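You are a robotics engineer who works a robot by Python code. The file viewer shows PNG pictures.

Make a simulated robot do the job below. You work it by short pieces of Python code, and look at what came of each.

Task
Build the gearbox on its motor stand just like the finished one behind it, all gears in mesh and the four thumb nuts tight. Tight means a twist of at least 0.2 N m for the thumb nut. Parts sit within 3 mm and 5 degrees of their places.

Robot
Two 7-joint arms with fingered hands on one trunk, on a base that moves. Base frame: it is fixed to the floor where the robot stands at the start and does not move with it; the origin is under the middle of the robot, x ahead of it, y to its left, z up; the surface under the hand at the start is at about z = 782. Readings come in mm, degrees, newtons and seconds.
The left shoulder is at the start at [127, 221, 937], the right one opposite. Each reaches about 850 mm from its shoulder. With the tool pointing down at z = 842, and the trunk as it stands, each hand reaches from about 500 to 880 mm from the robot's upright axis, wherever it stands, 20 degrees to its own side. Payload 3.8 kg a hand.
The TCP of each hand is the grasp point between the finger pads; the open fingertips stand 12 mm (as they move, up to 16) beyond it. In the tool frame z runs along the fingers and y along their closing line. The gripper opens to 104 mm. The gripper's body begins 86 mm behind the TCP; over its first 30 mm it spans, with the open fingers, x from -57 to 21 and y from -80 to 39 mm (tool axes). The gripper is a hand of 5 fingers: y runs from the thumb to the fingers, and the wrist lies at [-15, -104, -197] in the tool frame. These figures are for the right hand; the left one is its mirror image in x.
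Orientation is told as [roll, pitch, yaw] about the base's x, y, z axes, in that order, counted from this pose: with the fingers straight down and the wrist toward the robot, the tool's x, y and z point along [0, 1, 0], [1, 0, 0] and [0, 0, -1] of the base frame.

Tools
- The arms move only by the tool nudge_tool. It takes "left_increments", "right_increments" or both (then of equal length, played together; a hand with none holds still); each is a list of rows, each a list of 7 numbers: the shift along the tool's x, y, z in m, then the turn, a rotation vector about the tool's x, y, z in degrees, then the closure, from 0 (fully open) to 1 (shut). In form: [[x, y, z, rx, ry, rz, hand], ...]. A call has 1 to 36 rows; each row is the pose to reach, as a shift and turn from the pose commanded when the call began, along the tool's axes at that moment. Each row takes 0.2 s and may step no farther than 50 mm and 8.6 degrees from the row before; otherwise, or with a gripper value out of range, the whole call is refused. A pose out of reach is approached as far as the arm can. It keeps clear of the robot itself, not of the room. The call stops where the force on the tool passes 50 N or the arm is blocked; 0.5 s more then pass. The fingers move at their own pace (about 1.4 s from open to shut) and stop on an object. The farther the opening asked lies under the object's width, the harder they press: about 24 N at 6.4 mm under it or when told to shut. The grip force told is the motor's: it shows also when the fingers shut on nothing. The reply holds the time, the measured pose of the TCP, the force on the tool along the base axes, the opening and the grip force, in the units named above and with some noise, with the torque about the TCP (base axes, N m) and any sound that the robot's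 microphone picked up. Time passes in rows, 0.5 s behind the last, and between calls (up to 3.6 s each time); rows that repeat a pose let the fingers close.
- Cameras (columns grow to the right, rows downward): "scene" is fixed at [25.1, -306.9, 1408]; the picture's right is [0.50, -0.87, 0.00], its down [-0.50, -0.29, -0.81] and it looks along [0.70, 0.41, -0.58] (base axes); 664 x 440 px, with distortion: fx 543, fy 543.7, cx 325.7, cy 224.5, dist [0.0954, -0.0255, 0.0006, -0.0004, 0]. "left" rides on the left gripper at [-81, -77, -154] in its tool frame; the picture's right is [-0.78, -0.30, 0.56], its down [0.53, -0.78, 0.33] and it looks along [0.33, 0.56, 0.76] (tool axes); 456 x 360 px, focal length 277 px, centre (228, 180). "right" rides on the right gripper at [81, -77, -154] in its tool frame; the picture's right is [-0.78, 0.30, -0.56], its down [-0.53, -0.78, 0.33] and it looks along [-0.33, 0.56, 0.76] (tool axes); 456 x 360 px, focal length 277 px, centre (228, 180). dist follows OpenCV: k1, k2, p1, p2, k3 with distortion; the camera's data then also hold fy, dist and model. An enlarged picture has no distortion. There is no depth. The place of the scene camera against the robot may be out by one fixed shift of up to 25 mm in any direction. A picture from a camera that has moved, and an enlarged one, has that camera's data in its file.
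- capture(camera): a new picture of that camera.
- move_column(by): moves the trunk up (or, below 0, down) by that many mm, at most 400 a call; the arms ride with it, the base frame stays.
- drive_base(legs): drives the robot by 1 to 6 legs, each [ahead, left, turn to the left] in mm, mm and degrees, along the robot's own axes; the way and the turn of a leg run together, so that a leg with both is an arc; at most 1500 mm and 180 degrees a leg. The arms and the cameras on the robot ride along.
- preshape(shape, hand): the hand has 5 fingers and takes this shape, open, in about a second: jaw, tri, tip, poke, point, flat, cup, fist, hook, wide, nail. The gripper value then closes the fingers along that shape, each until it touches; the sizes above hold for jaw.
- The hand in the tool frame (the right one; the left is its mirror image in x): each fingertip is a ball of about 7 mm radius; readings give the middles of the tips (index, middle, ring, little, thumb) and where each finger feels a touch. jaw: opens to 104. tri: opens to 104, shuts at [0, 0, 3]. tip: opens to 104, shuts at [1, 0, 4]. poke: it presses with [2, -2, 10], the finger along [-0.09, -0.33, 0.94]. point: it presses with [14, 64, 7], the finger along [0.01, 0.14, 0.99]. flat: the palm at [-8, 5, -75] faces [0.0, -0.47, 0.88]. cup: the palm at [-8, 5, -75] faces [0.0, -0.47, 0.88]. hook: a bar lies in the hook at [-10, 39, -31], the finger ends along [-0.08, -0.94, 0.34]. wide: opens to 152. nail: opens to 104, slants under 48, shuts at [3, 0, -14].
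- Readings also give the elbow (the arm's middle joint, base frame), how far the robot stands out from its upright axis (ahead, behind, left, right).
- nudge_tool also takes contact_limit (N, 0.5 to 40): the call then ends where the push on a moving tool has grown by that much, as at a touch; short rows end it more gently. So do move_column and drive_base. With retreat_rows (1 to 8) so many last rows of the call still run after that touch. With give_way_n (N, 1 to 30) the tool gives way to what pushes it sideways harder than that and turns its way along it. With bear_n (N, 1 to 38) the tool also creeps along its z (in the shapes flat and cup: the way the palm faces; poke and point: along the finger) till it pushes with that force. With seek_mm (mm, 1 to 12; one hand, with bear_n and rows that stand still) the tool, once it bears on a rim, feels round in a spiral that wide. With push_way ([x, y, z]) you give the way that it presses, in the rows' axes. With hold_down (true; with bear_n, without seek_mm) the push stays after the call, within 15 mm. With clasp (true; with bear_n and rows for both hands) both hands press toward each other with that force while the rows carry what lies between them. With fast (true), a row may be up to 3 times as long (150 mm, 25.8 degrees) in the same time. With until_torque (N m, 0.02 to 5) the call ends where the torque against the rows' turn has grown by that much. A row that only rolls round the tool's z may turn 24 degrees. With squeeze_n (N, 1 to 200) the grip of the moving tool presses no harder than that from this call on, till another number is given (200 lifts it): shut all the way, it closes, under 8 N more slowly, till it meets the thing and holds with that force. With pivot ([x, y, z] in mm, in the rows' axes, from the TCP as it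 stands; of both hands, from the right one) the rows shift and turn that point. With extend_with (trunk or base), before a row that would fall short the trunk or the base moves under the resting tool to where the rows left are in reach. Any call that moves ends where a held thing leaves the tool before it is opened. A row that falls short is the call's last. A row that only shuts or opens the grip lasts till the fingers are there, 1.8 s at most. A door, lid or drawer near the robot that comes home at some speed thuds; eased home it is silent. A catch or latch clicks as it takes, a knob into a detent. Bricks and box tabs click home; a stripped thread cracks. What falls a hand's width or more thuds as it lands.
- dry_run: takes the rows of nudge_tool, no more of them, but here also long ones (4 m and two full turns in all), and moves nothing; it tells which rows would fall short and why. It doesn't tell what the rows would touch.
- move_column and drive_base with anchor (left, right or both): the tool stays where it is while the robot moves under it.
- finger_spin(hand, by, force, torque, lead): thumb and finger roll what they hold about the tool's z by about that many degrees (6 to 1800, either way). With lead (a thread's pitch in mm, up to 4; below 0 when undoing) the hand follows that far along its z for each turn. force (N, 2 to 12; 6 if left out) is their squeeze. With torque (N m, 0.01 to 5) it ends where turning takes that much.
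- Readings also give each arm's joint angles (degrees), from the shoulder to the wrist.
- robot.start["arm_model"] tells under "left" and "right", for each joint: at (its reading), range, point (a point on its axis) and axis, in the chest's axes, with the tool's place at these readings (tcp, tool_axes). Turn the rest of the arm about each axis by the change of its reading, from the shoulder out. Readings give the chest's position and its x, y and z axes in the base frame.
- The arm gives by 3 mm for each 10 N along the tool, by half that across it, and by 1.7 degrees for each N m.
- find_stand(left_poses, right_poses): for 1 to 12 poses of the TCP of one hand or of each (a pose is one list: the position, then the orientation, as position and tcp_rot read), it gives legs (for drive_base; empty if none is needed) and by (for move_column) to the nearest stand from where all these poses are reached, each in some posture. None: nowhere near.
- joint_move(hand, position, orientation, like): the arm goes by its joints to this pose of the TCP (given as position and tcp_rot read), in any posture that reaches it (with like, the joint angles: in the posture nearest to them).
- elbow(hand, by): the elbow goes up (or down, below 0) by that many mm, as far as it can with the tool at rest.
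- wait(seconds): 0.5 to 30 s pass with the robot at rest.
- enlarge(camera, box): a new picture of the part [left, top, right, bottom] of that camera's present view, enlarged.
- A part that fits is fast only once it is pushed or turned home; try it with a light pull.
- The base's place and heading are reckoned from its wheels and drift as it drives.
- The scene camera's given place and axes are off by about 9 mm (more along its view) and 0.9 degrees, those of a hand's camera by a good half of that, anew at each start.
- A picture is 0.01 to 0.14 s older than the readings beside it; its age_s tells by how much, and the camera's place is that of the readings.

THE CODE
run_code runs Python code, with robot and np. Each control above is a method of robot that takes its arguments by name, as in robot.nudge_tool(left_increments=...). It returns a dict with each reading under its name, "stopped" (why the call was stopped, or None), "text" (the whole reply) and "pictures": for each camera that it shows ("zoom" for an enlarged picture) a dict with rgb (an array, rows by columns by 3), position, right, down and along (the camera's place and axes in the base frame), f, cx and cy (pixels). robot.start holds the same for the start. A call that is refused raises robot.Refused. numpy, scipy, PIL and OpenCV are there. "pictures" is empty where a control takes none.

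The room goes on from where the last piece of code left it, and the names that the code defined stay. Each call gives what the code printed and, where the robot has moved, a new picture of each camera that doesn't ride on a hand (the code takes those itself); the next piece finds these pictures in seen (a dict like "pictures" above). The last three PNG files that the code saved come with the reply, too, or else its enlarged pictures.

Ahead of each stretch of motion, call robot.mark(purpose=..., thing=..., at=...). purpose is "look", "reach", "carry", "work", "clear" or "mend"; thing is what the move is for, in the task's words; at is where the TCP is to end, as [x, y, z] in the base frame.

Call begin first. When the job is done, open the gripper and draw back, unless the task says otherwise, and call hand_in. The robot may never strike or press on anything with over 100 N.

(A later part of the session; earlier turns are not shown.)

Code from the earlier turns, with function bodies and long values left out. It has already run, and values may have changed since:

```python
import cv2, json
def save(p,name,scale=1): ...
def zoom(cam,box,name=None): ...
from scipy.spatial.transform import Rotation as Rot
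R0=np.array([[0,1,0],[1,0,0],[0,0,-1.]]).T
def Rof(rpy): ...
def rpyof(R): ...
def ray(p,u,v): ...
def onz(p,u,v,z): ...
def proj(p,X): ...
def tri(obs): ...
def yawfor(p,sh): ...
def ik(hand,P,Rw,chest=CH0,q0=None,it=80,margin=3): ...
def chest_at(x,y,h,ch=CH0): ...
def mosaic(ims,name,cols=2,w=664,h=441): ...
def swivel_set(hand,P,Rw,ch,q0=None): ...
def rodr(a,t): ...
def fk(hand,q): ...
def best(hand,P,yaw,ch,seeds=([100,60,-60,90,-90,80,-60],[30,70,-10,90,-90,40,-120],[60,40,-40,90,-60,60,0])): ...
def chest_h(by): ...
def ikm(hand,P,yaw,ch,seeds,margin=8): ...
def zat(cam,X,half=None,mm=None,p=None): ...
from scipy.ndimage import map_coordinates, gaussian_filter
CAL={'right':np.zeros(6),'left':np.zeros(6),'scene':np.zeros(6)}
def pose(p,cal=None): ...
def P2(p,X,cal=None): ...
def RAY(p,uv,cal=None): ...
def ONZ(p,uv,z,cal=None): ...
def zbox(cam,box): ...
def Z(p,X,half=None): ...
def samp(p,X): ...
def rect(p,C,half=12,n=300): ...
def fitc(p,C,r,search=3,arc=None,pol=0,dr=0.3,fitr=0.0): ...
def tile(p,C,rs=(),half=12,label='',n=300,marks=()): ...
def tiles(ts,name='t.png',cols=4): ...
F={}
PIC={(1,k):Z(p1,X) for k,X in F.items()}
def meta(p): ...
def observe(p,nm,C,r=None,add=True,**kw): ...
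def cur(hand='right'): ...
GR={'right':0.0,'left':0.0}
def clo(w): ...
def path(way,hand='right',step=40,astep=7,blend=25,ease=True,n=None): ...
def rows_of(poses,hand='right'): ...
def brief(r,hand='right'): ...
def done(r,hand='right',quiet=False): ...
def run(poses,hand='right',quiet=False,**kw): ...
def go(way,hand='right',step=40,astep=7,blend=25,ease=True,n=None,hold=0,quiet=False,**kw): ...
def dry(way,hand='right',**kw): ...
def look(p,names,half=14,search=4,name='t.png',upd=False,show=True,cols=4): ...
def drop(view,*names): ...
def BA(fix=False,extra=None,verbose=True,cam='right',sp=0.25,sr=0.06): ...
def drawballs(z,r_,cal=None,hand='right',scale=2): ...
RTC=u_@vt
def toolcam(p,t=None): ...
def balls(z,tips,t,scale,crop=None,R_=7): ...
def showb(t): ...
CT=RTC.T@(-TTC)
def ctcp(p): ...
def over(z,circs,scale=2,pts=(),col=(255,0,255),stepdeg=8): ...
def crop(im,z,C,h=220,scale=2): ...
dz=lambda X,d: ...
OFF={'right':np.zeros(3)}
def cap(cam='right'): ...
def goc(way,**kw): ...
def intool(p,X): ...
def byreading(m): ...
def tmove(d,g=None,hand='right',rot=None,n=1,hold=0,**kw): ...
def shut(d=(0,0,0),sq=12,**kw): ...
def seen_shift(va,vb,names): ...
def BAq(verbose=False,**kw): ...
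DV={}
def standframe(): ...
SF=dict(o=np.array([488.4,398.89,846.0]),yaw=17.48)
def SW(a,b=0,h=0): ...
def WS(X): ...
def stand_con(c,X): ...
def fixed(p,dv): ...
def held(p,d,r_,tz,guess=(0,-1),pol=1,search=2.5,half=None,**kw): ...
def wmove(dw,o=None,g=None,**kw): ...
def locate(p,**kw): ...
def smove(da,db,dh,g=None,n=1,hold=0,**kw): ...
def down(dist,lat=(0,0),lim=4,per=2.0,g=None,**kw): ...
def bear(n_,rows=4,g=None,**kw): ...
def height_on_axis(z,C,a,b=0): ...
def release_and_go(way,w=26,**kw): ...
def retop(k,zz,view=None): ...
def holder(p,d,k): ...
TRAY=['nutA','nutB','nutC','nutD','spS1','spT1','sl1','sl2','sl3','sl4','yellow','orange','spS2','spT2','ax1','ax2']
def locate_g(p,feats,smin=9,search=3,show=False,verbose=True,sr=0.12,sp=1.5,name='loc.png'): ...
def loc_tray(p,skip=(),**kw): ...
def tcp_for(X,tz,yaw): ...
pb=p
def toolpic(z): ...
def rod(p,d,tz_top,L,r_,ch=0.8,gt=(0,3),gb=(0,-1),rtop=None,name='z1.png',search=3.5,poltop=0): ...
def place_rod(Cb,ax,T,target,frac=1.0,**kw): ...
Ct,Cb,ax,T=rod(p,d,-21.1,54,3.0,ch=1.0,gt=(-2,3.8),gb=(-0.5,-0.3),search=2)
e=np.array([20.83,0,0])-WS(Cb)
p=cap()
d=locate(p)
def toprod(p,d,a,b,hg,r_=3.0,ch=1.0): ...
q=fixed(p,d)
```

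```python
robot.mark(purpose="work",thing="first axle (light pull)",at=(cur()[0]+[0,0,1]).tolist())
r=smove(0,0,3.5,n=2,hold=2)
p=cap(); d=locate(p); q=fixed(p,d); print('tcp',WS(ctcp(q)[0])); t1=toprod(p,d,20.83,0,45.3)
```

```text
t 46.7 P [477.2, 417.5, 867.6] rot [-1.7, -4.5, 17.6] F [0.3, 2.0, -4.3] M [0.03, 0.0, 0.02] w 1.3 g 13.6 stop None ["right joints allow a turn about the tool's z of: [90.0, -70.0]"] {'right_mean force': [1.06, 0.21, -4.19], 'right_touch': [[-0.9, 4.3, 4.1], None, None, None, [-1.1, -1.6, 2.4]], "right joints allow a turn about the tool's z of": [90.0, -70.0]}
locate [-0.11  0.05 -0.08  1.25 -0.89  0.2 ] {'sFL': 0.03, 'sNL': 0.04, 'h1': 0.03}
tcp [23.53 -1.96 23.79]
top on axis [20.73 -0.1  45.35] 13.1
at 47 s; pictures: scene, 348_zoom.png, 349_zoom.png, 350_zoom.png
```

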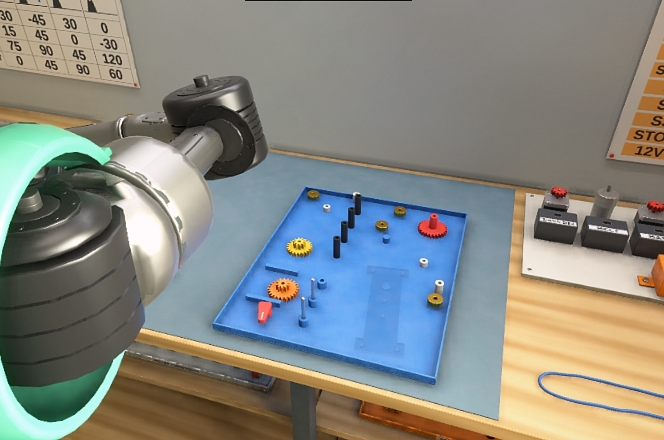

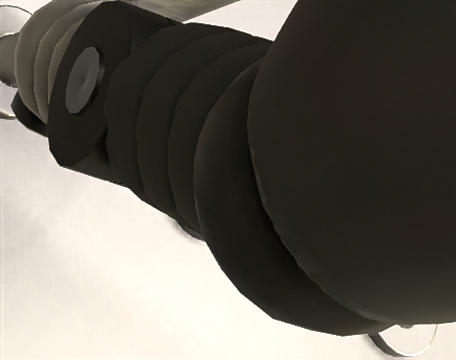

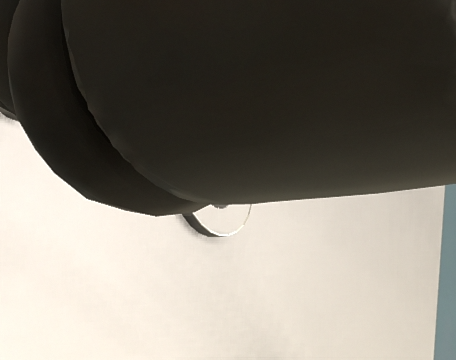

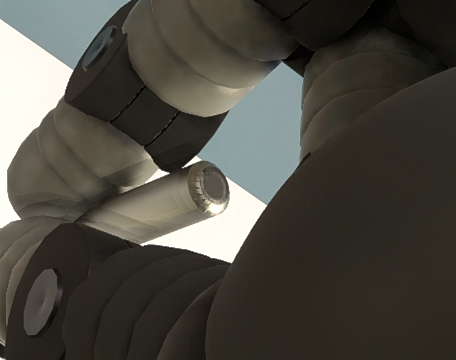

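```python
def teeth(z,C,N,arc=None,ref=None,m=2.0,fit=0.0,show=True,half=None):
    """phase (deg, world angle of a tooth's middle, mod 360/N) of a gear's top face at C"""
    rp=N*m/2; C=np.array(C,float); o=pose(z)[1]; a0=np.degrees(np.arctan2(o[1]-C[1],o[0]-C[0])); P=360/N
    def pts(c,ang,r_): a=np.radians(ang); return c+np.stack([r_*np.cos(a),r_*np.sin(a),0*a],-1)
    hw=lambda r_: np.degrees(np.interp(r_-rp,[-2,-1,0,1,1.7],[1.3,1.45,1.35,0.9,0.45])/r_)
    n=int((rp+6)*2/0.08); im=gaussian_filter(rect(z,C,rp+6,n),(1,1,0)); res=(rp+6)*2/n
    def S(X): 
        i=(n-1)/2-(X[...,0]-C[0])/res; j=(n-1)/2-(X[...,1]-C[1])/res
        return np.stack([map_coordinates(im[...,k],[i,j],order=1,mode='nearest') for k in range(3)],-1)
    best=(-1,)
    g=np.arange(-fit,fit+1e-6,0.2) if fit else [0]
    for dx in g:
      for dy in g:
        c=C+[dx,dy,0]; ph=np.arange(0,P,P/48); ang=ph[:,None]+P*np.arange(N)[None]
        ok=np.ones_like(ang,bool) if arc is None else ((ang-a0-arc[0])%360<(arc[1]-arc[0]))
        sc=0
        for r_ in rp+np.array([-0.8,0,0.6,1.2]):
            h=hw(r_); e=np.degrees(0.35/r_)
            for sg in(1,-1): sc=sc+np.sqrt(1+np.linalg.norm(S(pts(c,ang+sg*(h-e),r_))-S(pts(c,ang+sg*(h+e),r_)),axis=-1))
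        cen=S(pts(c,ang,rp+0.3)).sum(-1); gap=S(pts(c,ang+P/2,rp+0.3)).sum(-1)
        sc=(sc*ok).sum(1)/ok.sum(1)/8
        i=sc.argmax()
        if sc[i]>best[0]: best=(sc[i],ph[i],c)
    s,ph,c=best
    H=half or rp+5; t=tile(z,c,half=H,n=440,label='%d teeth %.1f deg s %.1f'%(N,ph,s)); k=220/H
    for j in range(N):
        for r_ in rp+np.array([-1.5,-0.8,0,0.6,1.2,1.7]):
            for sg in(1,-1):
                X=pts(np.zeros(3),np.array(ph+j*P+sg*hw(r_)),r_); cv2.circle(t,(int(round(219.5-X[1]*k)),int(round(219.5-X[0]*k))),1,(255,0,255),-1)
    return ph,c,t
zg=fixed(Z(p,SW(52.83,0,9)),d); phG,cG,tG=teeth(zg,SW(52.83,0,8.7),10,arc=(-110,110),fit=0.6)
zy=fixed(PIC[2,'yellow'],DV[2]); phy,cy,ty=teeth(zy,F['yellow'],10,fit=0.2)
phY,cY,tY=teeth(zy,F['yellow']-[0,0,10],22,fit=0.8)
print(phG,WS(cG),phy,cy-F['yellow'],phY,cY-F['yellow']); tiles([tG,ty,tY])
```

```text
3.0 [52.83  0.    8.7 ] 4.5 [0. 0. 0.] 16.02272727272727 [ -0.2   0.6 -10. ]
at 47 s; pictures: t.png
```

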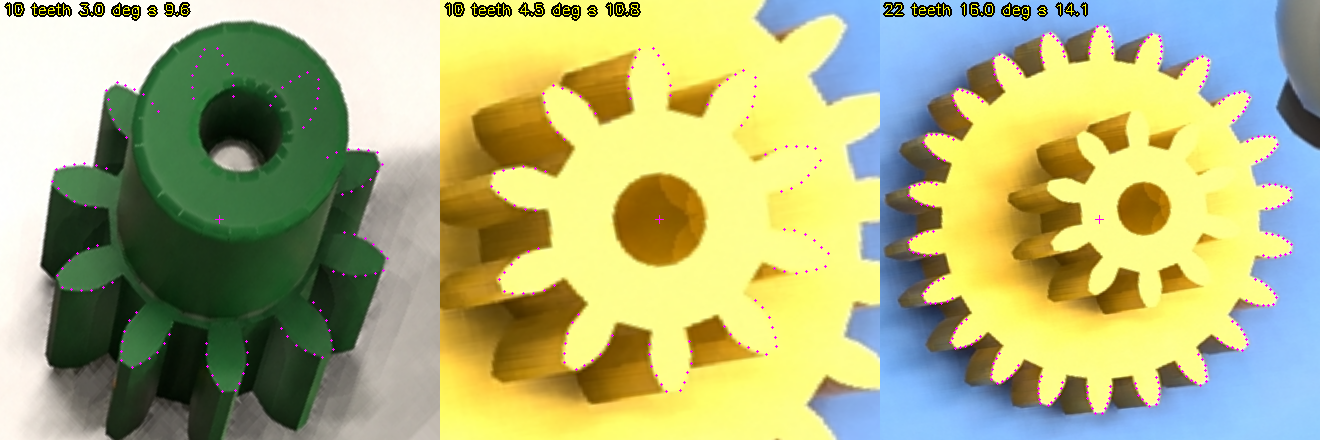

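```python
TRAY=[k for k in TRAY if k!='ax1']
def let_go(w,thing):
    robot.mark(purpose="clear",thing=thing,at=(cur()[0]+[0,0,60]).tolist())
    return tmove((0,0,0),g=clo(w))
let_go(24,"first axle")
T=tcp_for(F['yellow'],0.8,22.5)
robot.mark(purpose="reach",thing="yellow gear",at=T.tolist())
P0=cur()[0]-OFF['right']
r=goc([(P0+[0,0,70],None),([600,230,935],22.5,clo(36)),(T+[0,0,25],22.5)],blend=45)
p=cap(); d=loc_tray(p); q=fixed(p,d); print('in tool',intool(q,F['yellow']))
z=fixed(Z(p,F['yellow']-[0,0,8],half=48),d)
phy,cy,ty=teeth(z,F['yellow'],10,fit=0.2); ims=[ty]
for hh in (9,):
    phY,cY,tY=teeth(z,F['yellow']-[0,0,hh],22,fit=0.8,arc=(-120,60)); print(hh,phY,cY-F['yellow']); ims.append(tY)
tiles(ims)
```

```text
t 48.8 P [478.2, 417.3, 868.4] rot [-1.7, -4.6, 17.6] F [-0.4, 1.0, 0.8] M [0.04, -0.01, -0.04] w 27.2 g 0.1 stop None ["right joints allow a turn about the tool's z of: [90.0, -70.0]"] {'right_mean force': [0.06, 1.31, -0.33], "right joints allow a turn about the tool's z of": [90.0, -70.0]}
t 52.0 P [670.6, 118.1, 830.1] rot [-0.2, 0.1, 22.1] F [0.0, -0.6, 0.2] M [0.04, -0.01, -0.01] w 36.0 g 0.0 stop None ["right joints allow a turn about the tool's z of: [140.0, -20.0]"] {"right joints allow a turn about the tool's z of": [140.0, -20.0]}
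locate [ 0.05  0.02  0.01  0.38 -1.07 -0.52] {'nutA': 0.02, 'spS1': 0.02, 'yellow': 0.01}
in tool [-0.56  2.38 26.56]
9 0.0 [-0.8  0.6 -9. ]
at 52 s; pictures: scene, t.png
```

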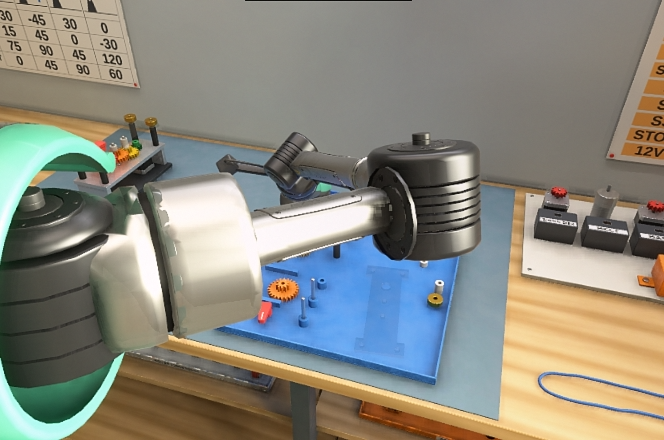

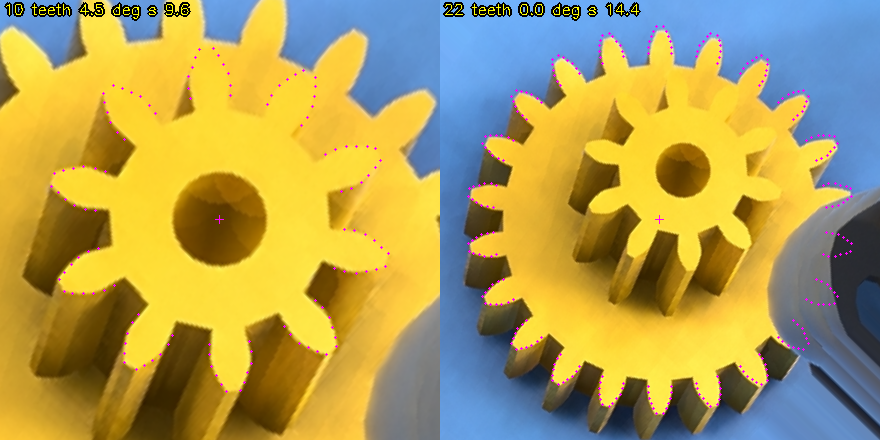

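```python
PINCH=np.array([-0.2,-0.3,0])
def descend_to(k,tz,yaw,w=None,X=None,show=True,**kw):
    X=F[k] if X is None else X
    r=goc([(tcp_for(X,tz,yaw),yaw,None if w is None else clo(w))],step=15,**kw)
    p=cap(); d=loc_tray(p); q=fixed(p,d); t=intool(q,X); print(k,'in tool',t)
    if show: save(zbox('right',[165,175,305,305]),'z1.png',1.5)
    return p,d,t
p,d,t=descend_to('yellow',-0.2,22.5)
```

```text
t 53.1 P [671.7, 119.9, 803.3] rot [-0.1, -0.1, 22.6] F [0.9, -1.1, -0.6] M [0.02, 0.0, -0.02] w 36.0 g 0.1 stop None ["right joints allow a turn about the tool's z of: [130.0, -20.0]"] {"right joints allow a turn about the tool's z of": [130.0, -20.0]}
locate [ 0.11 -0.05 -0.07  0.6  -0.67 -1.32] {'nutA': 0.03, 'spS1': 0.06, 'yellow': 0.04}
yellow in tool [-0.65 -0.17  0.21]
at 53 s; pictures: scene, z1.png
```

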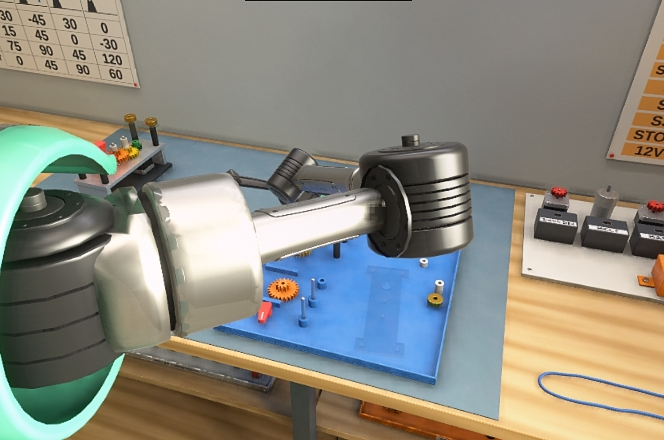

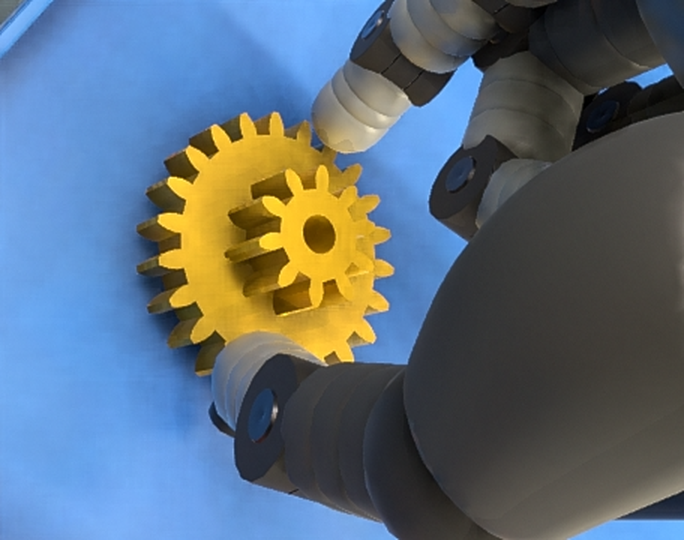

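```python
def gear_pose(p,d,tz,N,hs,htot,guess=(-0.4,-0.2),arc=(-130,20),rh=3.15,name='z1.png',half=50,N2=None):
    q=fixed(p,d); T,Rt=ctcp(q); X=T+Rt@np.array([guess[0],guess[1],tz]); z=fixed(Z(p,X),d)
    Ct,rr,s=fitc(z,X,rh,search=3,pol=1)
    z2=fixed(Z(p,Ct+Rt@np.array([0,0,hs]),half=half),d)
    ph,c,t=teeth(z2,Ct+Rt@np.array([0,0,hs]),N,fit=1.2,arc=arc)
    ax=(Ct-c)/np.linalg.norm(Ct-c); Cb=Ct-ax*htot
    tiles([tile(z,Ct,[rh],half=14,n=440,label='%.0f'%s),t],name)
    print('tool top',Rt.T@(Ct-T),'wheel',Rt.T@(c-T),'phase %.2f'%ph,'| stand top',WS(Ct),'bottom',WS(Cb),'lean',np.degrees((WS(Ct)-WS(c))[:2]/hs),'yaw %.2f'%rpyof(Rt)[2])
    return Ct,Cb,ax,T,ph
g0=gear_pose(p,d,t[2],22,11,19,name='z0.png')
r=shut(sq=12); print(r['right_fingertips'])
p=cap(); d=loc_tray(p,skip=['yellow']); TZ=intool(fixed(p,d),F['yellow'])[2]; print('tz',TZ)
g1=gear_pose(p,d,TZ,22,11,19,name='z1.png')
```

```text
tool top [-0.6  -0.12  0.21] wheel [-0.41 -0.04 11.21] phase 16.02 | stand top [-318.76   92.6   -40.31] bottom [-318.5    92.62  -59.31] lean [-0.79 -0.06] yaw 23.17
t 54.2 P [671.9, 120.0, 803.7] rot [0.3, 0.1, 22.6] F [-0.8, -0.7, 0.7] M [0.03, 0.0, 0.03] w 20.9 g 12.1 stop None ["right joints allow a turn about the tool's z of: [130.0, -20.0]"] {'right_mean force': [0.24, 0.24, 0.39], 'right_touch': [[1.9, 12.4, 8.3], None, None, None, [0.5, -16.3, 5.3]], "right joints allow a turn about the tool's z of": [130.0, -20.0]}
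[[0.9, 12.7, 4.1], [-9.3, -4.7, -46.8], [-25.6, -7.5, -56.2], [-35.5, -8.3, -62.0], [-0.2, -19.9, 3.5]]
locate [ 0.01  0.02  0.    0.68 -0.22 -0.11] {'nutA': 0.0, 'spS1': 0.0}
tz 0.3832876174783919
tool top [ 0.42 -3.35  0.4 ] wheel [ 0.42 -3.35 11.4 ] phase 0.68 | stand top [-317.96   89.8   -40.31] bottom [-317.88   89.72  -59.31] lean [-0.25  0.26] yaw 23.14
at 54 s; pictures: scene, z0.png, z1.png
```

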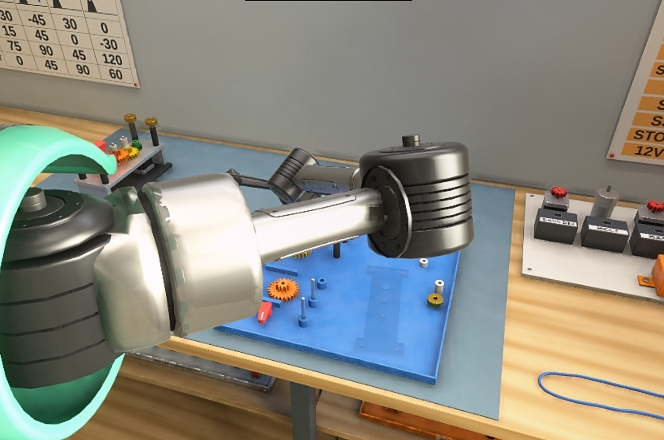

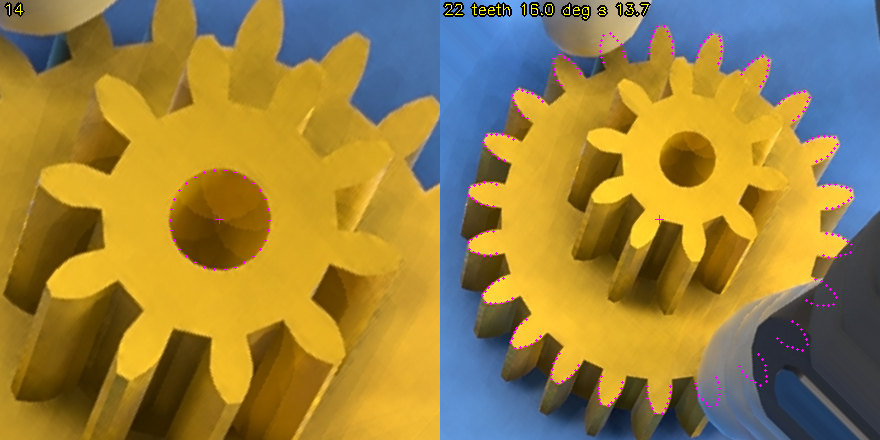

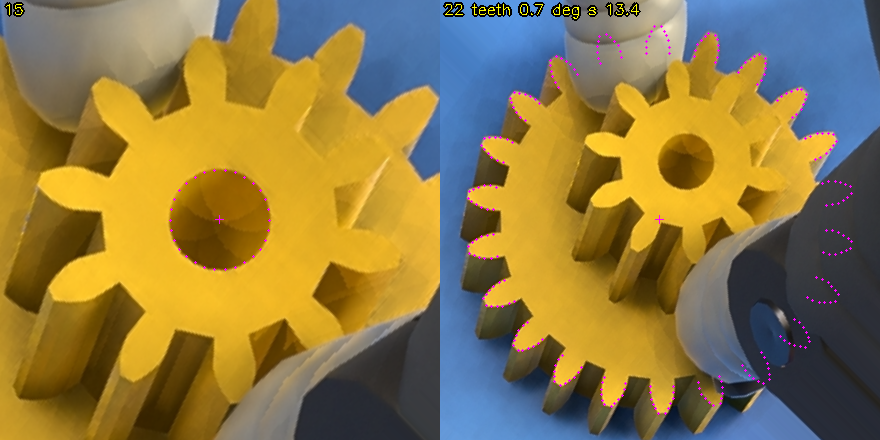

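```python
TRAY.remove('yellow')
robot.mark(purpose="carry",thing="yellow gear onto the first axle",at=SW(20.83,3,19.5).tolist())
def carry(t_in,a,b,h,yaw,lift=70,via=None,zt=950):
    """bring the held point t_in (tool) to the stand point (a,b,h)"""
    P0=cur()[0]-OFF['right']; Tn=SW(a,b,h)-Rof([0,0,yaw])@np.array(t_in)
    mid=P0+(Tn-P0)*0.3; mid[2]=zt
    way=[(P0+[0,0,lift],None),(mid,yaw),([Tn[0],Tn[1],max(zt,Tn[2])],yaw)]
    if Tn[2]<zt-3: way.append((Tn,yaw))
    return goc(way,blend=30)
r=carry([0.42,-3.35,TZ+19],20.83,0,45.3+12,22)
p=cap(); d=locate(p,show=True)
Ct,Cb,ax,T,ph=gear_pose(p,d,TZ,22,11,19,guess=(0.4,-3.3))
zg=fixed(Z(p,SW(52.83,0,9)),d); phG,cG,tG=teeth(zg,SW(52.83,0,8.7),10,arc=(-110,110),fit=0.4); print('green',phG,WS(cG)); save(tG,'z2.png')
def mesh_phase(ph_small,N):
    """tooth phase the next wheel (N teeth) needs against a 10-tooth pinion lying toward +a of it"""
    line=SF['yaw']-90; th=(ph_small-line+18)%36-18
    return (line+180-th*10/N+180/N)%(360/N)
print('need',mesh_phase(phG,22),'have',ph)
```

```text
t 57.5 P [483.9, 416.0, 921.3] rot [-0.1, -0.2, 22.1] F [0.1, -0.4, -0.3] M [0.0, 0.0, -0.01] w 17.4 g 11.9 stop None ["right joints allow a turn about the tool's z of: [90.0, -60.0]"] {'right_touch': [[1.2, 8.4, 3.4], None, None, None, [-0.4, -12.6, 3.0]], "right joints allow a turn about the tool's z of": [90.0, -60.0]}
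locate [ 0.12  0.03  0.12  1.6  -0.46  0.85] {'sFL': 0.04, 'sNL': 0.05, 'sNR': 0.06, 'h1': 0.06, 'h2': 0.06, 'h3': 0.05}
tool top [ 0.43 -1.68  0.39] wheel [ 0.32 -1.95 11.39] phase 0.34 | stand top [20.33  0.91 76.74] bottom [20.07  0.55 57.75] lean [0.81 1.08] yaw 22.55
green 3.0 [52.83  0.    8.7 ]
need 15.909090909090914 have 0.3409090909090909
at 58 s; pictures: scene, loc.png, z1.png, z2.png
```

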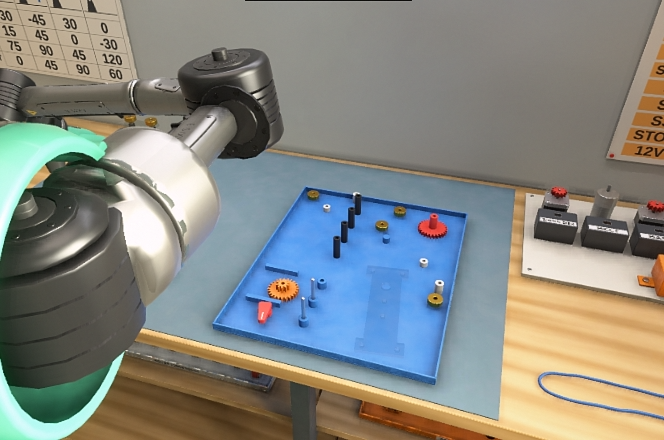

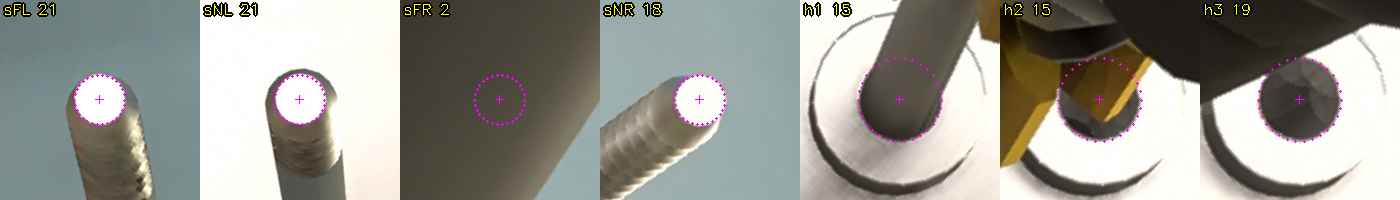

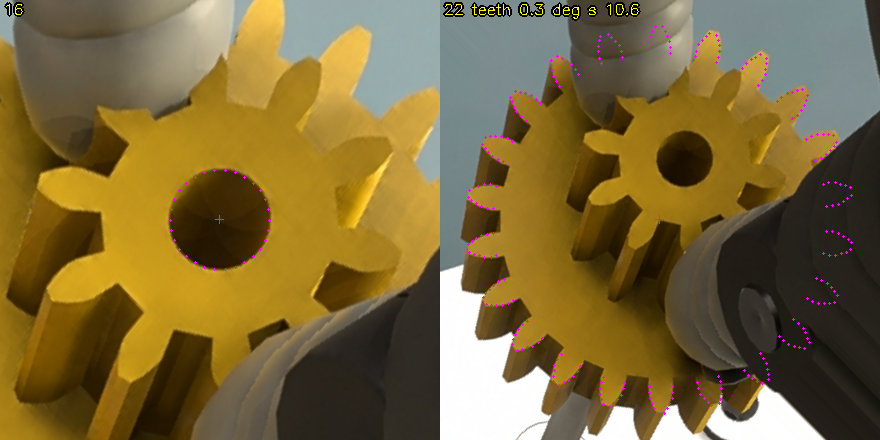

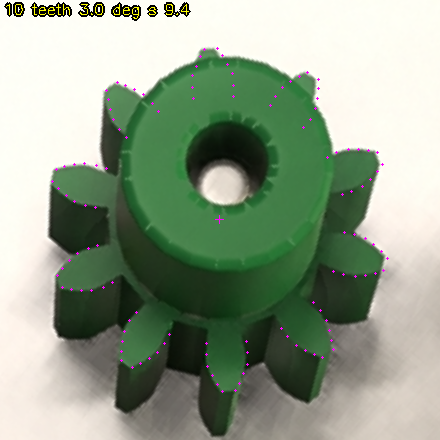

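```python
def align(Cb,T,target,dyaw=0,ax=None,frac=1.0,n=3,**kw):
    Rc=Rot.from_euler('z',dyaw,degrees=True).as_matrix()
    if ax is not None:
        rv=np.cross(ax,[0,0,1.]); Rc=Rc@Rot.from_rotvec(rv*frac).as_matrix()
    Tn=np.array(target)-Rc@(Cb-T); P,Rm=cur()
    return go([(P+(Tn-T),Rc@Rm)],n=n,**kw)
r=align(Cb,T,SW(20.83,0,46.8),-0.8)
p=cap(); d=locate(p,names=('sFL','sNL','sNR','h2','h3'),show=True)
Ct,Cb,ax,T,ph=gear_pose(p,d,TZ,22,11,19,guess=(0.4,-1.7))
```

```text
t 58.4 P [483.5, 416.6, 909.6] rot [-0.1, -0.3, 21.6] F [0.1, 0.1, -0.2] M [0.0, -0.01, 0.01] w 17.4 g 12.4 stop None ["right joints allow a turn about the tool's z of: [90.0, -60.0]"] {'right_touch': [[1.4, 9.0, 3.9], None, None, None, [0.6, -13.0, 2.1]], "right joints allow a turn about the tool's z of": [90.0, -60.0]}
locate [-0.11  0.01  0.06  1.07  0.39 -0.51] {'sFL': 0.03, 'sNL': 0.04, 'sNR': 0.02, 'h2': 4.59}
tool top [ 0.43 -1.71  0.38] wheel [ 0.5  -1.9  11.38] phase 0.00 | stand top [20.23  1.29 64.22] bottom [20.28  0.98 45.22] lean [-0.15  0.92] yaw 22.07
at 58 s; pictures: scene, loc.png, z1.png
```

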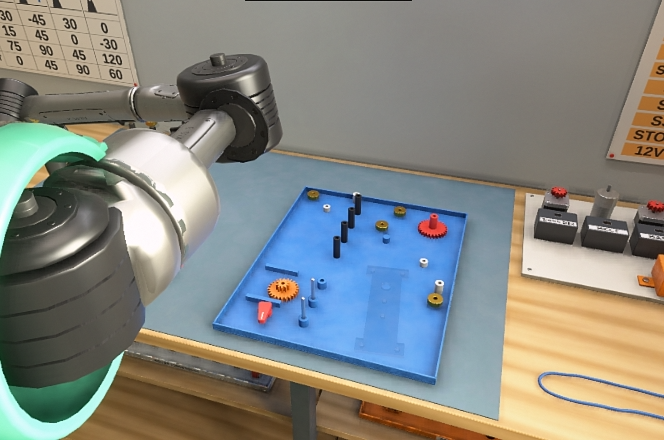

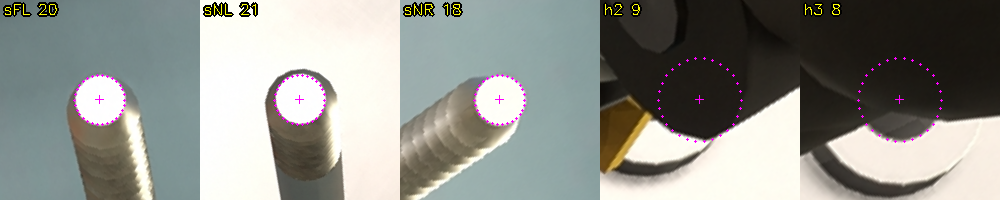

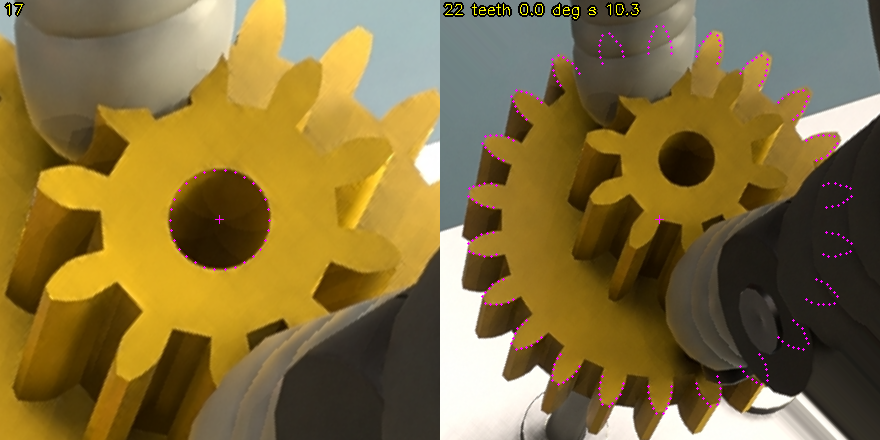

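```python
def down(dist,lat=(0,0),lim=4,per=2.0,g=None,first=3.0,**kw):
    """straight down (world): the sideways fix first, slow over the first millimetres"""
    Rt=cur()[1]; l=SW(lat[0],lat[1],0)-SW(0,0,0); g=GR['right'] if g is None else g
    zs=([0.0] if np.linalg.norm(l)>0.3 else []); z_=0
    while z_<dist-1e-6:
        z_=min(dist,z_+(min(per,1.2) if z_<first else per)); zs.append(z_)
    rows=[list(map(float,np.r_[Rt.T@(l+[0,0,-z_])/1000,0,0,0,g])) for z_ in zs[:36]]
    r=robot.nudge_tool(right_increments=rows,contact_limit=lim,**kw); GR['right']=g; return done(r)
e=np.array([20.83,0,0])-WS(Cb)
r=down(47,(e[0],e[1]),lim=4,per=2.5)
p=cap(); d=locate(p,names=('sFL','sNL','sNR','h3'),show=True)
Ct,Cb,ax,T,ph=gear_pose(p,d,TZ,22,11,19,guess=(0.4,-1.7))
save(zbox('right',[150,165,310,305]),'z2.png',2)
```

```text
t 63.2 P [482.5, 415.7, 864.2] rot [0.0, -0.5, 21.6] F [1.0, 0.1, 3.9] M [0.04, 0.03, -0.01] w 17.3 g 12.0 stop None ["right joints allow a turn about the tool's z of: [90.0, -60.0]", 'heard: pop'] {'right_touch': [[1.3, 9.8, 3.9], None, None, None, [-0.3, -13.1, 3.6]], "right joints allow a turn about the tool's z of": [90.0, -60.0]}
locate [-0.15  0.03  0.07  0.42 -0.59  0.54] {'sFL': 0.03, 'sNL': 0.04, 'sNR': 0.01}
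tool top [ 0.39 -1.41  0.38] wheel [ 0.13 -1.3  11.38] phase 0.68 | stand top [21.4  -0.28 18.81] bottom [20.93 -0.02 -0.18] lean [ 1.44 -0.79] yaw 22.02
at 63 s; pictures: scene, loc.png, z1.png, z2.png
```

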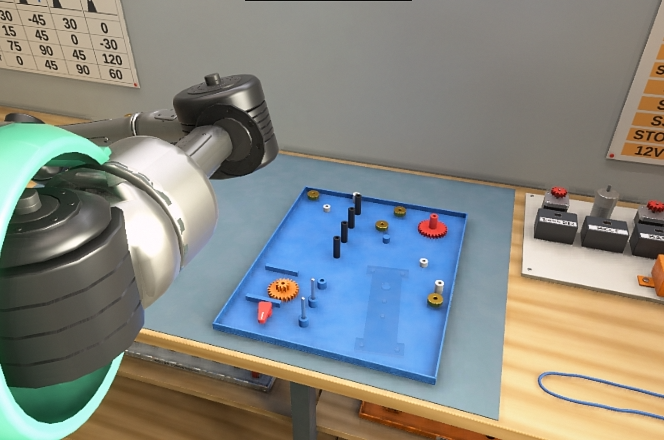

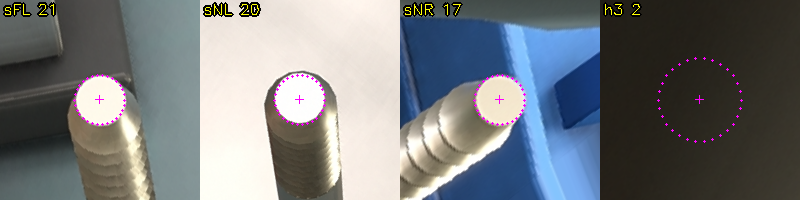

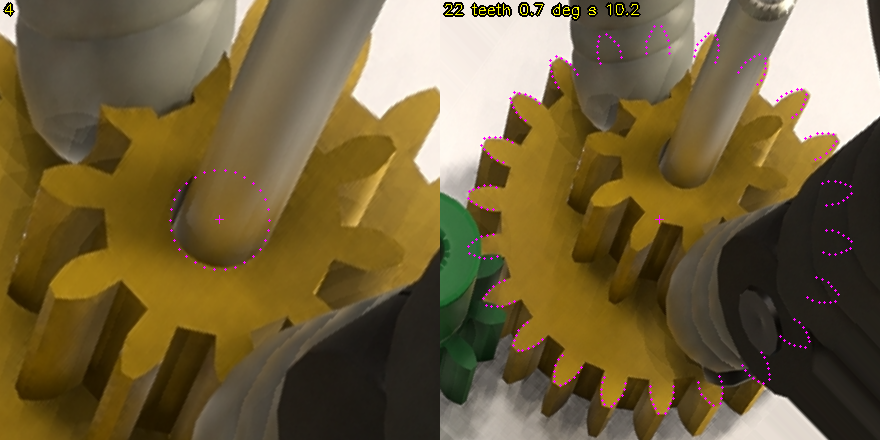

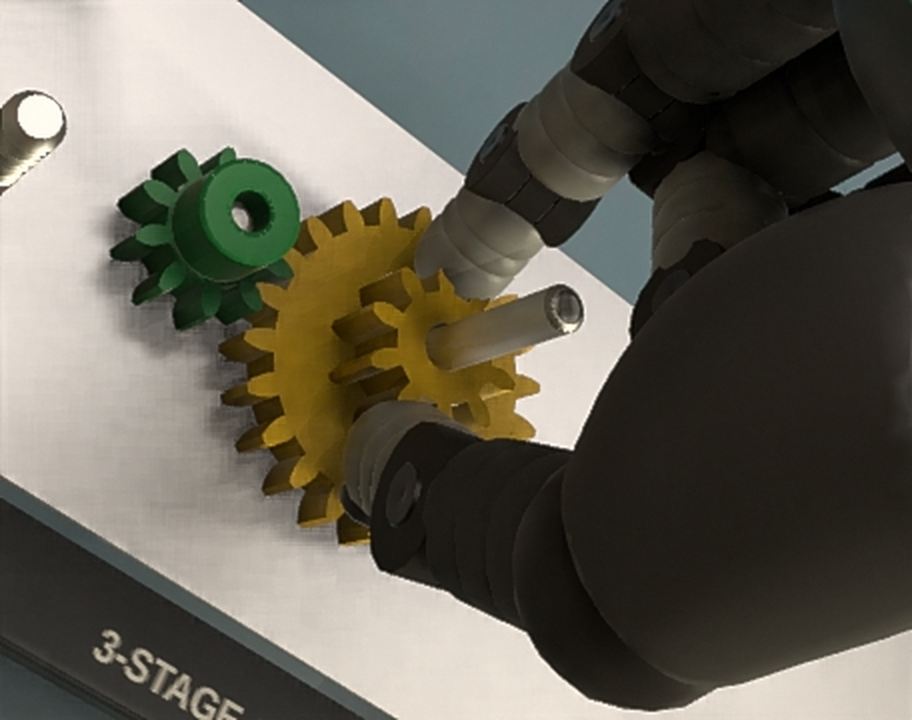

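```python
t1=toprod(p,d,20.83,0,45.3)
z=fixed(Z(p,SW(52.83,0,18)),d); C,rr,s=fitc(z,SW(52.83,0,18),2.6,pol=1,search=2); print('pinion top',height_on_axis(z,C,52.83))
zg=fixed(Z(p,SW(45,0,9),half=30),d); phG,cG,tG=teeth(zg,SW(52.83,0,8.7),10,arc=(-110,110),fit=0.4); print(phG,mesh_phase(phG,22),ph)
save(zg,'z1.png',2)
print(r['text'])
```

```text
top on axis [20.71 -0.11 44.26] 15.8
pinion top [52.86  0.02 18.16]
3.0 15.909090909090914 0.6818181818181818
clock: 63.2
left_position: [292.1, 617.2, 1041.7]
left_tcp_rot: [0.1, -0.1, 27.7]
left_force: [0.2, -0.1, 0.8]
left_moment: [-0.02, 0.0, 0.0]
left_gripper_width: 103.9
left_gripper_force: 0.1
left_shape: jaw
left_fingertips: [[-6.2, 57.8, 2.6], [11.4, 58.9, 3.8], [28.0, 60.3, -0.7], [43.0, 56.9, -19.5], [-0.2, -60.1, 1.7]]
left_joint angles: [84.5, 82.9, -65.4, 125.3, 71.0, -73.8, 43.9]
left_elbow: [-127.0, 637.8, 1173.6]
right_position: [482.5, 415.7, 864.2]
right_tcp_rot: [0.0, -0.5, 21.6]
right_force: [1.0, 0.1, 3.9]
right_moment: [0.04, 0.03, -0.01]
right_gripper_width: 17.3
right_gripper_force: 12.0
right_shape: tip
right_fingertips: [[0.9, 12.7, 4.1], [-8.8, -2.2, -59.8], [-24.7, -4.0, -65.5], [-36.0, -4.4, -69.0], [0.0, -17.4, 3.4]]
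right_touch: [[1.3, 9.8, 3.9], -, -, -, [-0.3, -13.1, 3.6]]
right_joint angles: [92.1, 16.0, -103.2, 90.7, -133.3, 73.8, -87.5]
right_elbow: [434.5, 48.4, 1143.8]
right joints allow a turn about the tool's z of: [90.0, -60.0]
trunk travel left (down, up): [-249.0, 208.0]
robot x, y, heading: [16.9, 137.6, 27.9]
stands out: [586.0, 385.0, 577.0, 341.0]
chest position: [17.7, 139.4, 1176.9]
chest axes: [[0.8797, 0.4618, -0.1134], [-0.4648, 0.8854, 0.0], [0.1004, 0.0527, 0.9935]]
heard: pop
at 63 s; pictures: z1.png
```

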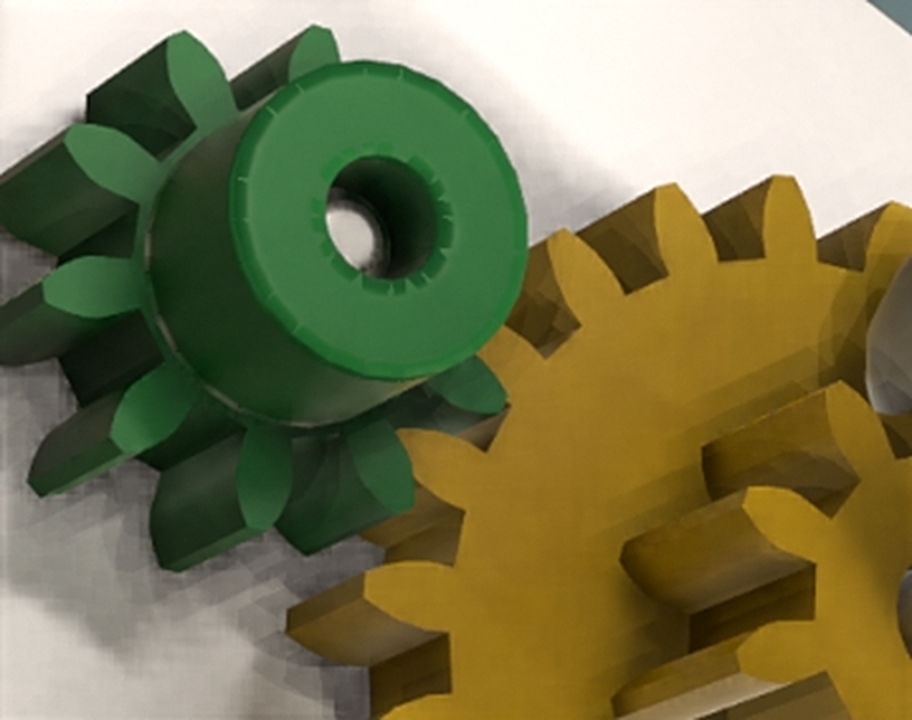

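```python
let_go(36,"yellow gear")
robot.mark(purpose="reach",thing="first axle (check that it is still fast)",at=SW(21.3,-1.8,37).tolist())
r=goc([(SW(20.83+0.5,-1.9,38),17.5,clo(22))],step=12)
p=cap(); d=locate(p,names=('sFL','sNL','sNR','h2','h3'),show=True); q=fixed(p,d); print('tcp',WS(ctcp(q)[0]),'axle in tool',intool(q,SW(20.83,0,35)))
t1=toprod(p,d,20.83,0,45)
z=fixed(Z(p,SW(52.83,0,18)),d); C,rr,s=fitc(z,SW(52.83,0,18),2.6,pol=1,search=2); print('pinion top',height_on_axis(z,C,52.83))
z=fixed(Z(p,SW(20.83,0,12),half=50),d); phY,cY,tY=teeth(z,SW(20.83,0,8),22,fit=0.8,arc=(-130,20)); phy,cy,ty=teeth(z,SW(20.83,0,19),10,fit=0.8,arc=(-130,20)); print(phY,WS(cY),phy,WS(cy))
tiles([cv2.resize(t1,(440,440)),tY,ty],'z1.png')
save(zbox('right',[150,165,310,305]),'z2.png',2)
```

```text
t 64.7 P [482.2, 417.5, 861.8] rot [-0.1, -0.3, 21.6] F [0.6, 0.1, 0.2] M [0.0, -0.04, 0.01] w 39.8 g 0.1 stop None ["right joints allow a turn about the tool's z of: [90.0, -60.0]"] {'right_mean force': [0.0, 0.16, 1.87], "right joints allow a turn about the tool's z of": [90.0, -60.0]}
t 66.0 P [479.4, 415.1, 882.9] rot [-0.1, 0.0, 17.4] F [0.4, 0.1, -0.2] M [0.02, 0.0, 0.0] w 21.6 g 0.0 stop None ["right joints allow a turn about the tool's z of: [90.0, -60.0]"] {"right joints allow a turn about the tool's z of": [90.0, -60.0]}
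locate [-0.03 -0.02  0.07  1.2  -0.1   0.12] {'sFL': 0.04, 'sNL': 0.05, 'sNR': 0.02}
tcp [19.92 -2.01 38.58] axle in tool [0.92 2.03 3.57]
top on axis [20.69 -0.14 45.16] 15.7
pinion top [52.89  0.03 18.33]
16.02272727272727 [20.95 -0.38  8.  ] 5.25 [20.89 -0.19 19.  ]
at 66 s; pictures: scene, loc.png, z1.png, z2.png
```

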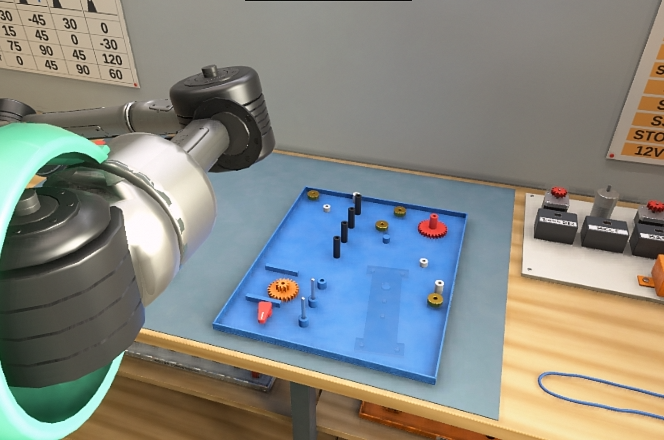

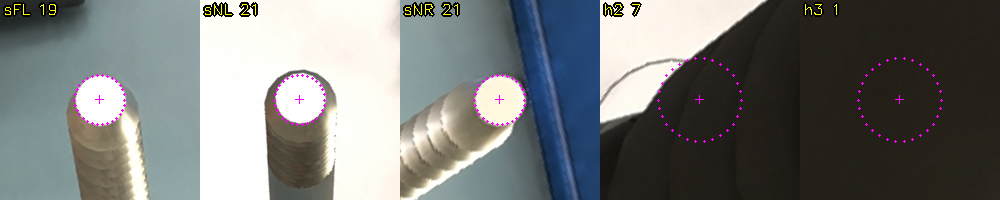

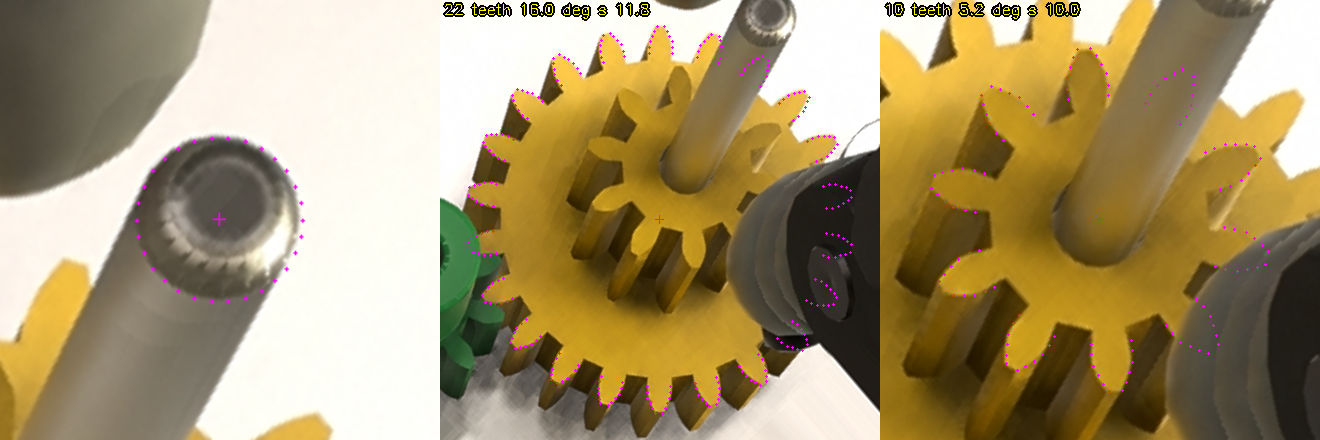

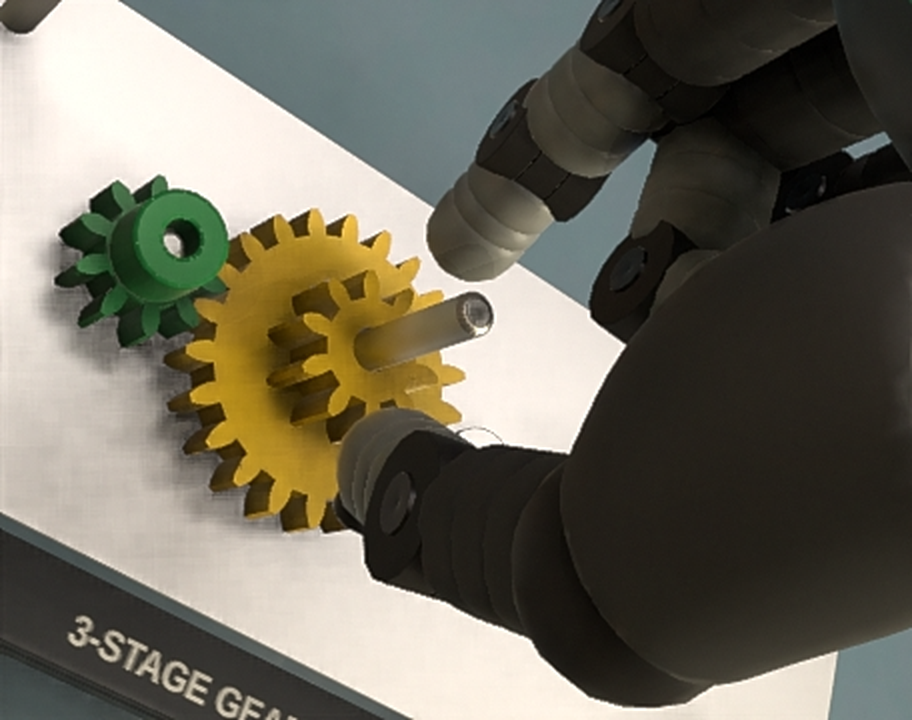

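```python
robot.mark(purpose="work",thing="first axle (light pull)",at=(cur()[0]+[0,0,2]).tolist())
r=shut((1.3,0.2,0),sq=14)
r=smove(0,0,3.0,n=2,hold=2)
p=cap(); d=locate(p,names=('sFL','sNL','sNR')); q=fixed(p,d); print('tcp',WS(ctcp(q)[0]))
t1=toprod(p,d,20.83,0,46.5); save(zbox('right',[170,190,290,300]),'z2.png',1.5)
```

```text
t 67.7 P [476.5, 416.4, 883.2] rot [-0.1, 0.0, 17.5] F [-2.4, 5.0, 0.6] M [-0.01, 0.02, -0.02] w 0.0 g 14.2 stop None ["right joints allow a turn about the tool's z of: [90.0, -60.0]"] {"right joints allow a turn about the tool's z of": [90.0, -60.0]}
t 68.8 P [477.3, 417.1, 885.8] rot [-0.1, 0.1, 17.5] F [-2.7, 4.5, -1.5] M [0.01, 0.0, 0.0] w 0.0 g 14.2 stop None ["right joints allow a turn about the tool's z of: [90.0, -60.0]"] {'right_mean force': [-2.63, 4.69, -1.02], "right joints allow a turn about the tool's z of": [90.0, -60.0]}
locate [-0.1   0.02  0.07  0.66 -0.9   0.9 ] {'sFL': 0.04, 'sNL': 0.05, 'sNR': 0.02}
tcp [22.82 -3.46 40.79]
top on axis [19.27 -1.66 46.39] 7.1
at 70 s; pictures: scene, z2.png
```

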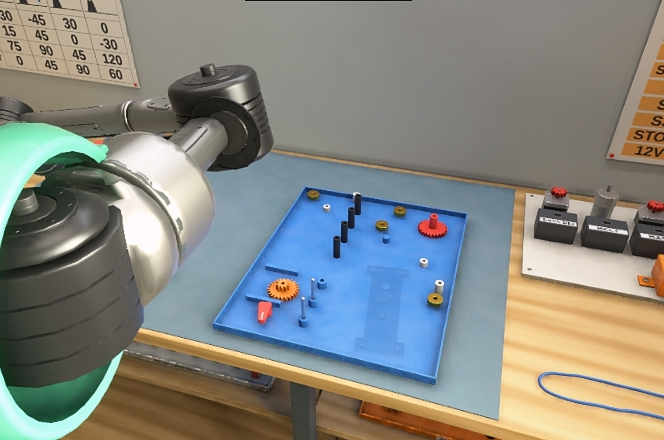

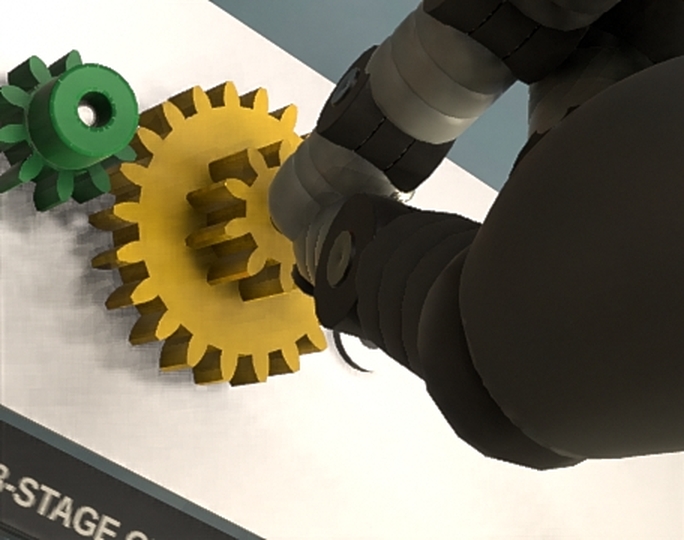

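```python
robot.mark(purpose="mend",thing="first axle (grip it anew for the light pull)",at=SW(20.2,-1.2,38).tolist())
r=tmove((0,0,0),g=clo(18))
p=cap(); d=locate(p,names=('sFL','sNL','sNR')); q=fixed(p,d); t=intool(q,SW(20.83,0,35)); print('tcp',WS(ctcp(q)[0]),'axle in tool',t)
t1=toprod(p,d,20.83,0,45.3); save(zbox('right',[170,190,290,300]),'z2.png',1.5); print(r['right_fingertips'])
```

```text
t 72.2 P [477.1, 417.4, 885.4] rot [-0.1, 0.1, 17.5] F [0.4, -1.0, 0.5] M [-0.01, -0.01, 0.01] w 16.7 g 0.0 stop None ["right joints allow a turn about the tool's z of: [80.0, -60.0]"] {'right_mean force': [-0.48, 0.52, 0.32], "right joints allow a turn about the tool's z of": [80.0, -60.0]}
locate [-0.08  0.04  0.08  0.65 -0.85  0.85] {'sFL': 0.02, 'sNL': 0.03, 'sNR': 0.01}
tcp [23.17 -3.55 40.47] axle in tool [-2.37  3.57  5.45]
top on axis [20.71 -0.12 46.42] 15.2
[[0.7, 16.3, 4.0], [-8.9, -3.8, -47.2], [-25.0, -6.9, -55.9], [-35.3, -8.2, -62.0], [0.2, -17.5, 3.2]]
at 72 s; pictures: scene, z2.png
```

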